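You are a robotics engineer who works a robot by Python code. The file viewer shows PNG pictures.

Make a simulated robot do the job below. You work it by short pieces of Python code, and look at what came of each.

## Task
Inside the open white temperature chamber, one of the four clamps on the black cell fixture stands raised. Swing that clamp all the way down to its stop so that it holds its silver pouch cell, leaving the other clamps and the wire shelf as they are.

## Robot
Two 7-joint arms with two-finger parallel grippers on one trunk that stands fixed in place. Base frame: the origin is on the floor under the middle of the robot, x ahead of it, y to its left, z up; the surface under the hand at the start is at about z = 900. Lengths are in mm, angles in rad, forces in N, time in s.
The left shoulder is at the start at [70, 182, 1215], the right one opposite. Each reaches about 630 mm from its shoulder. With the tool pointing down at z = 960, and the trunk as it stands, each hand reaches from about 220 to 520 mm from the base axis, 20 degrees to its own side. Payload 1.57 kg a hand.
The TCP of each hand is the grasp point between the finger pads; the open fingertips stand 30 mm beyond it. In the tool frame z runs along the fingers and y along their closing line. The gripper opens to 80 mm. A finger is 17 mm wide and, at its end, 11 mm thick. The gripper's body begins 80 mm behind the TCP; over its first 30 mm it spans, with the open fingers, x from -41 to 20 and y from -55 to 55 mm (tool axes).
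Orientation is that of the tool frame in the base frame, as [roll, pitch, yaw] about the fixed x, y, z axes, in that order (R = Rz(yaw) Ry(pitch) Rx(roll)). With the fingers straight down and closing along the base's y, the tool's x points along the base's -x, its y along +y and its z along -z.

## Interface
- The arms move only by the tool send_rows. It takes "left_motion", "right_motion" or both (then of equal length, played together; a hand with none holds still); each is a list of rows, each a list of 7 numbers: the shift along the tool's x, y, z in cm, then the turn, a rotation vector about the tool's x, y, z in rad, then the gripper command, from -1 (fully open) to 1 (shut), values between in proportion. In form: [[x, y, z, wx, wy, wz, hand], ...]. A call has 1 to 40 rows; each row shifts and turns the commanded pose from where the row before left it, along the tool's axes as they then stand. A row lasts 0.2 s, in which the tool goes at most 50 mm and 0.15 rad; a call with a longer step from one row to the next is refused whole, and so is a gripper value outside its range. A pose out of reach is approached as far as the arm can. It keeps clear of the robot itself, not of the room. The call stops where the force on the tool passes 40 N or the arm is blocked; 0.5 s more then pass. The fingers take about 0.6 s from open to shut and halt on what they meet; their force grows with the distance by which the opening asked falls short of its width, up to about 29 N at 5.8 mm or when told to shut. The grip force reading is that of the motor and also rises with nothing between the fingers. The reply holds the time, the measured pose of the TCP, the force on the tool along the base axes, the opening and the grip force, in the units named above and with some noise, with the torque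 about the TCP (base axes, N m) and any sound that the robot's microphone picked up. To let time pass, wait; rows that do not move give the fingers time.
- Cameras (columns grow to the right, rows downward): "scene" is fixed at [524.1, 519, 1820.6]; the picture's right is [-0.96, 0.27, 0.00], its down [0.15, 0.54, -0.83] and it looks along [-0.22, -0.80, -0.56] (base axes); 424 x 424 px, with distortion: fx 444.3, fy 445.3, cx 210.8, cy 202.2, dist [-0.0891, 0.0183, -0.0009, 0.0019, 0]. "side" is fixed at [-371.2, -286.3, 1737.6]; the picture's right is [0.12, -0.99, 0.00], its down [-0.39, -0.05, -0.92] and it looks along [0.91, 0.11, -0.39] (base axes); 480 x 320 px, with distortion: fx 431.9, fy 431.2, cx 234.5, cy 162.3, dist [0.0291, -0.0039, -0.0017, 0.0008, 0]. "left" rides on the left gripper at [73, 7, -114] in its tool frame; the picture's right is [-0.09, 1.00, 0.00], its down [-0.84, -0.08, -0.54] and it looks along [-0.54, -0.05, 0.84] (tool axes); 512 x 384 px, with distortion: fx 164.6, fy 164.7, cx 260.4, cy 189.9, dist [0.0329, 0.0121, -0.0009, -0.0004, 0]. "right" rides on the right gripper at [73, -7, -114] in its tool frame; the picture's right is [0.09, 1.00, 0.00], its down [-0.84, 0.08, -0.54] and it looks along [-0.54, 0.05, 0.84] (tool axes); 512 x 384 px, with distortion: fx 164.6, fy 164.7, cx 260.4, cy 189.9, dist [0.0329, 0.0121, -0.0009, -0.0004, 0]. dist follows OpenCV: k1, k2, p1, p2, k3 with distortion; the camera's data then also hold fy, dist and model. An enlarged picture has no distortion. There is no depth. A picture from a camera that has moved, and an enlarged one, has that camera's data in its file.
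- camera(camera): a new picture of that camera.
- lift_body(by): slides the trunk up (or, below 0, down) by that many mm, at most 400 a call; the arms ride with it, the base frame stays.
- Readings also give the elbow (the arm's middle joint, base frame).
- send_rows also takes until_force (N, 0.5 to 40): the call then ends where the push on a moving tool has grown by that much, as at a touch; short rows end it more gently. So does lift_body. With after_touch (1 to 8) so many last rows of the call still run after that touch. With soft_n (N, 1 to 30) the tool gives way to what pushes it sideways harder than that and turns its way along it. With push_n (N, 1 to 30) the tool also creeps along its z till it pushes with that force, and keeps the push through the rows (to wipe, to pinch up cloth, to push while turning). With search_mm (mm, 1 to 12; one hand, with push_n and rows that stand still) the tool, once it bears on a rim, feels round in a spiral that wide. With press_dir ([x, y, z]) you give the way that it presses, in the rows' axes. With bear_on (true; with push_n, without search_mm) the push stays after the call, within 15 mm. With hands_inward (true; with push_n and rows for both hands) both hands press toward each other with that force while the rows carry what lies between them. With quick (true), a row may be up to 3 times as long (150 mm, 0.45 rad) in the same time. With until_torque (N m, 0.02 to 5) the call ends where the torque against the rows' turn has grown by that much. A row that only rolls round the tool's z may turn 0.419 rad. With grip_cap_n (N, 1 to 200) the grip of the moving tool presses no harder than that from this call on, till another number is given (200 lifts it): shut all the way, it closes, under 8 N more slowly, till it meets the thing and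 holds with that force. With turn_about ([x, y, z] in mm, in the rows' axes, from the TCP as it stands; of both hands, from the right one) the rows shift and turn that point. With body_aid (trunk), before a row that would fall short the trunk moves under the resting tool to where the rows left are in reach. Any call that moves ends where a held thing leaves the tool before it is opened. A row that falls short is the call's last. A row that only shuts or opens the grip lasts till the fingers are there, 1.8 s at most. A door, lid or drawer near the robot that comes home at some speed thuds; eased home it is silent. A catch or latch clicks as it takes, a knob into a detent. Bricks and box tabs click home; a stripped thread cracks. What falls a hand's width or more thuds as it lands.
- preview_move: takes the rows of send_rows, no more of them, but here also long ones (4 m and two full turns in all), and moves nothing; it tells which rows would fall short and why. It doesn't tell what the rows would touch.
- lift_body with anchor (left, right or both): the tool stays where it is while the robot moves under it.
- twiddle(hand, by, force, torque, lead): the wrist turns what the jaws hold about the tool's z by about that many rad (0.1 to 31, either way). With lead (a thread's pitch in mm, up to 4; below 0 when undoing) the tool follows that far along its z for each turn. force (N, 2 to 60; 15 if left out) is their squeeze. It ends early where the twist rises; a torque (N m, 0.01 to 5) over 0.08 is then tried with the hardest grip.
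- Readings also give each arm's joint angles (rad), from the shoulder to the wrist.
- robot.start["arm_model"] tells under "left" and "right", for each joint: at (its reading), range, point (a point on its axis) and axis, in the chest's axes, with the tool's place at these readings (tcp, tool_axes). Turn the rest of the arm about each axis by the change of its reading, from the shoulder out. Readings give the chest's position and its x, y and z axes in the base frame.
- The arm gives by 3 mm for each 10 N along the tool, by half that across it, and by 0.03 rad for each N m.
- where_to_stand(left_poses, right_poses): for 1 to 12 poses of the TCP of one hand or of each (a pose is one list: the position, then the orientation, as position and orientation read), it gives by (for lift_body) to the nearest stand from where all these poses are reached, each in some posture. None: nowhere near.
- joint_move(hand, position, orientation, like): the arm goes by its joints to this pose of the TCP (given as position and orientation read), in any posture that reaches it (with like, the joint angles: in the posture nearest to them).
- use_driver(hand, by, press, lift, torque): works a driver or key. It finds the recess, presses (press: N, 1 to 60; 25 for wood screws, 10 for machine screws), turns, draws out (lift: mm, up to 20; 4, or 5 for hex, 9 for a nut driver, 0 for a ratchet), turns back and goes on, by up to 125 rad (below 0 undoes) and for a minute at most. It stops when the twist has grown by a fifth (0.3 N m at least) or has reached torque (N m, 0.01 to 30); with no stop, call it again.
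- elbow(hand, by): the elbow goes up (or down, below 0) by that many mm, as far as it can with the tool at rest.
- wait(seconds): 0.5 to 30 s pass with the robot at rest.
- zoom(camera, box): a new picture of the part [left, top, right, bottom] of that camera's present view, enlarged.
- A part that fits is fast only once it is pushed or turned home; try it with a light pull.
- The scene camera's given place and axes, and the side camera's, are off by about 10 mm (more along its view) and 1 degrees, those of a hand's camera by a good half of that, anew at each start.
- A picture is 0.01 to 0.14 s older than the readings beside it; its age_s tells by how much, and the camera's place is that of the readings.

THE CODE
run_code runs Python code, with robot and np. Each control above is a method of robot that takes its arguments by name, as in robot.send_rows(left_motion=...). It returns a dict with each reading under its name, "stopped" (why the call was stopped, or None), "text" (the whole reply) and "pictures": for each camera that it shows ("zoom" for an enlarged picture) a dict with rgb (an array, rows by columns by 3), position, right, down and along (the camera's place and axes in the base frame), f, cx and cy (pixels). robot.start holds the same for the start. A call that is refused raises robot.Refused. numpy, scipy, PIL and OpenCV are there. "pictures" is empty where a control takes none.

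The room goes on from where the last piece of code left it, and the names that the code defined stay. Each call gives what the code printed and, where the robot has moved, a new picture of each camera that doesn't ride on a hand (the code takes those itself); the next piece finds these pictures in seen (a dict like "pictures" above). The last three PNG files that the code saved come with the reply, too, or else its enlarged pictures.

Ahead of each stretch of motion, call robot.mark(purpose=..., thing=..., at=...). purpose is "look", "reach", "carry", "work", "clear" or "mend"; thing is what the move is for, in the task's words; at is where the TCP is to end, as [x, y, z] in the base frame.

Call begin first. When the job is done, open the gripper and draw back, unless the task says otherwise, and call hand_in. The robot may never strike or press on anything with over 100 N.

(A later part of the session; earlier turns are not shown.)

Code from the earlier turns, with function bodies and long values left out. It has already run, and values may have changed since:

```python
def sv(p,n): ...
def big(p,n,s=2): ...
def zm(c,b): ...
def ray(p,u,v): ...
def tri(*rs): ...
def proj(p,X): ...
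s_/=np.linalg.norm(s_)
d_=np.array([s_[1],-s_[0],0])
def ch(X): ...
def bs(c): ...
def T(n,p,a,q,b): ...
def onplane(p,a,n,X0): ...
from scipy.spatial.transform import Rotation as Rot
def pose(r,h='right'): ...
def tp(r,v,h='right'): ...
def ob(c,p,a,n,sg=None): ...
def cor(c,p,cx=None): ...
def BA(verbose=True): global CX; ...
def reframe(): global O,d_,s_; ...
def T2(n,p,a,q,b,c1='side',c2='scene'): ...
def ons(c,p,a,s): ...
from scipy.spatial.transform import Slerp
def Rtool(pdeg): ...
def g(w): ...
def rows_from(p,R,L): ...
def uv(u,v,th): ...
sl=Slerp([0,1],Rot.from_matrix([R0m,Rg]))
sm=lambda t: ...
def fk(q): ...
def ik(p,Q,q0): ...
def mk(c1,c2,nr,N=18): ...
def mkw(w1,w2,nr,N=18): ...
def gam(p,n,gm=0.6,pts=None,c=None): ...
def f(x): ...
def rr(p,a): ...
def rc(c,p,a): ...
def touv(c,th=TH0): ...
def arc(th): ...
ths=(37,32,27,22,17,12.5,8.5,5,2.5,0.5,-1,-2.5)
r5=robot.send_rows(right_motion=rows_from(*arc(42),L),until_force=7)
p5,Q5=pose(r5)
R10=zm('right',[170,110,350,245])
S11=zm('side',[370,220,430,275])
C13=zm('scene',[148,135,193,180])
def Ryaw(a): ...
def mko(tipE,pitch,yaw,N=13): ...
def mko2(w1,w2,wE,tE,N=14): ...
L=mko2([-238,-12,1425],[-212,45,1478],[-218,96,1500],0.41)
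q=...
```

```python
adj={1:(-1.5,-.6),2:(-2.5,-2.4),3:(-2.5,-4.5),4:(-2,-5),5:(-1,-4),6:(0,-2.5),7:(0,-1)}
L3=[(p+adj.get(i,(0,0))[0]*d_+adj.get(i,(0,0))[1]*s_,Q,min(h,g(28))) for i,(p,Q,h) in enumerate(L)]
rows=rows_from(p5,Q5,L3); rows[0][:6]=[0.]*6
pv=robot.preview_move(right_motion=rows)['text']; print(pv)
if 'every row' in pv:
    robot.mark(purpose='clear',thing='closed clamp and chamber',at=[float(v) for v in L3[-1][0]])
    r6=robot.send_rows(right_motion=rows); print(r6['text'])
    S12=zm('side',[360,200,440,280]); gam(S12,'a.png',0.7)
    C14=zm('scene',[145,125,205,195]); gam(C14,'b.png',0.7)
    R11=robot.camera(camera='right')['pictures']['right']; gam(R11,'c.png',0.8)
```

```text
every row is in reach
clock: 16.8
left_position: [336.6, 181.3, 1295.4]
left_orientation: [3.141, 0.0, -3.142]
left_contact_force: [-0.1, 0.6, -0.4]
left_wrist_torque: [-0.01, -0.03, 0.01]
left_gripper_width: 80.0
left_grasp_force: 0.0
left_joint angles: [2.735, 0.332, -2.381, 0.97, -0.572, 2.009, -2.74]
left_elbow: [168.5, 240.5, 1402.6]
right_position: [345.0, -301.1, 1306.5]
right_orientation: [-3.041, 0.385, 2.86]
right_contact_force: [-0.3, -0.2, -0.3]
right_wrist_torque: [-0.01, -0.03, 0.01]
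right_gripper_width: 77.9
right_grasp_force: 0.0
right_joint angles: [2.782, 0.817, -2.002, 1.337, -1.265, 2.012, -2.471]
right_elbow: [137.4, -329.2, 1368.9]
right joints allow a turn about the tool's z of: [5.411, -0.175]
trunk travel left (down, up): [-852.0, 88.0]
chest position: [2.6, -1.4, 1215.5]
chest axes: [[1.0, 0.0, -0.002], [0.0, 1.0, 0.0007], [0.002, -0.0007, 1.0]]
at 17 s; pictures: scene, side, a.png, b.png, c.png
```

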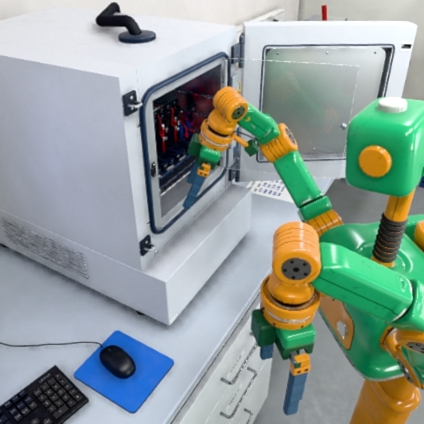

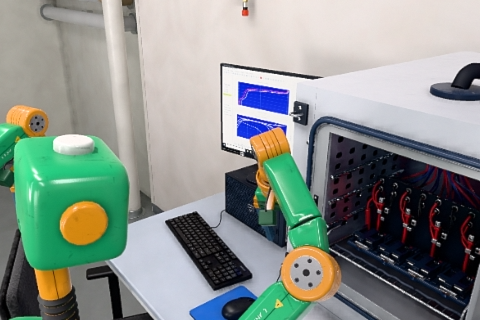

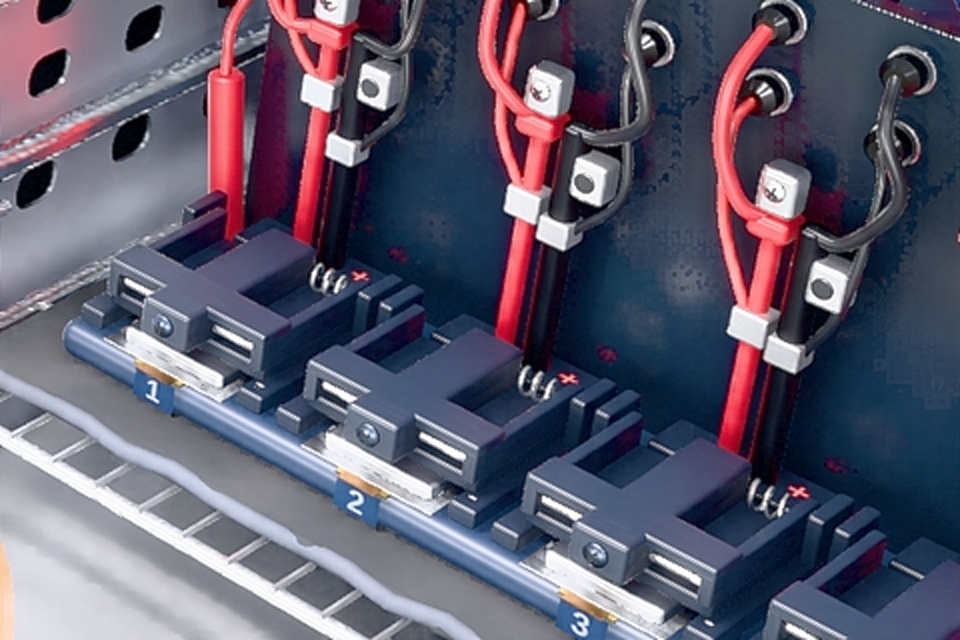

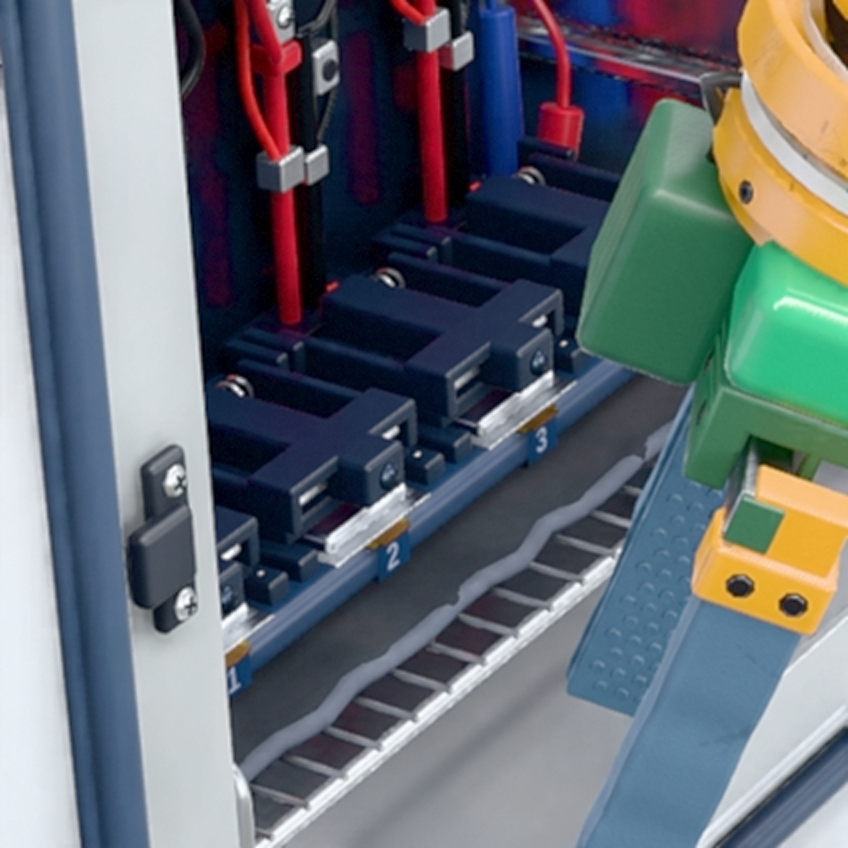

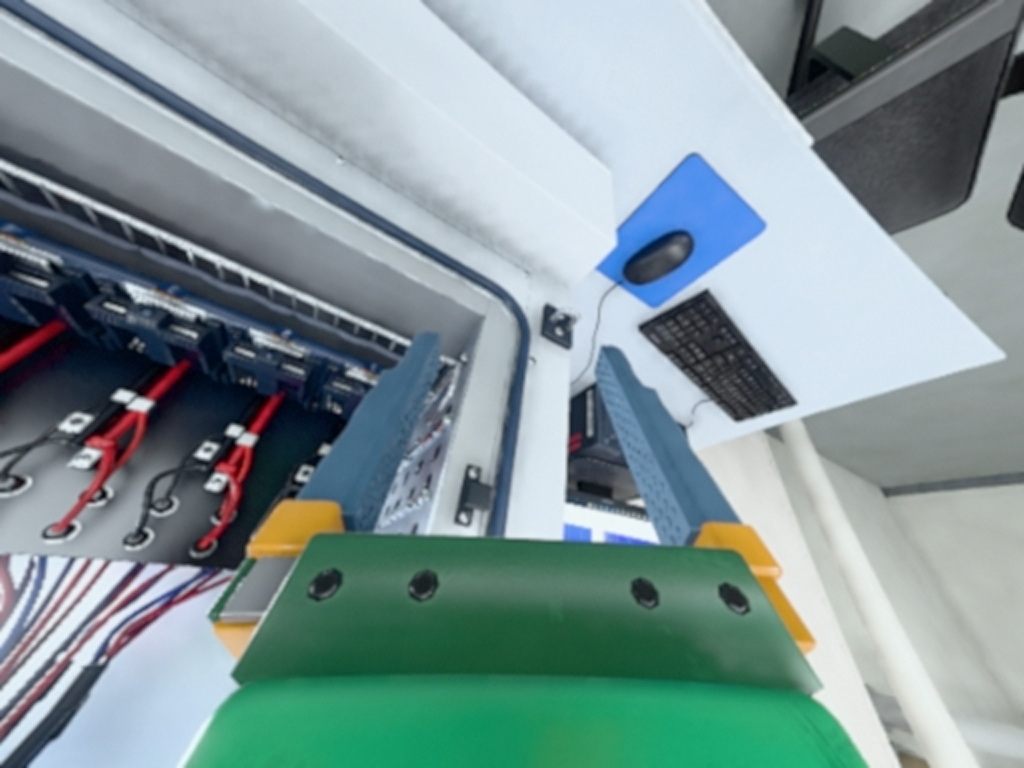

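Request:
hand_in()

```text
Handed in.
```

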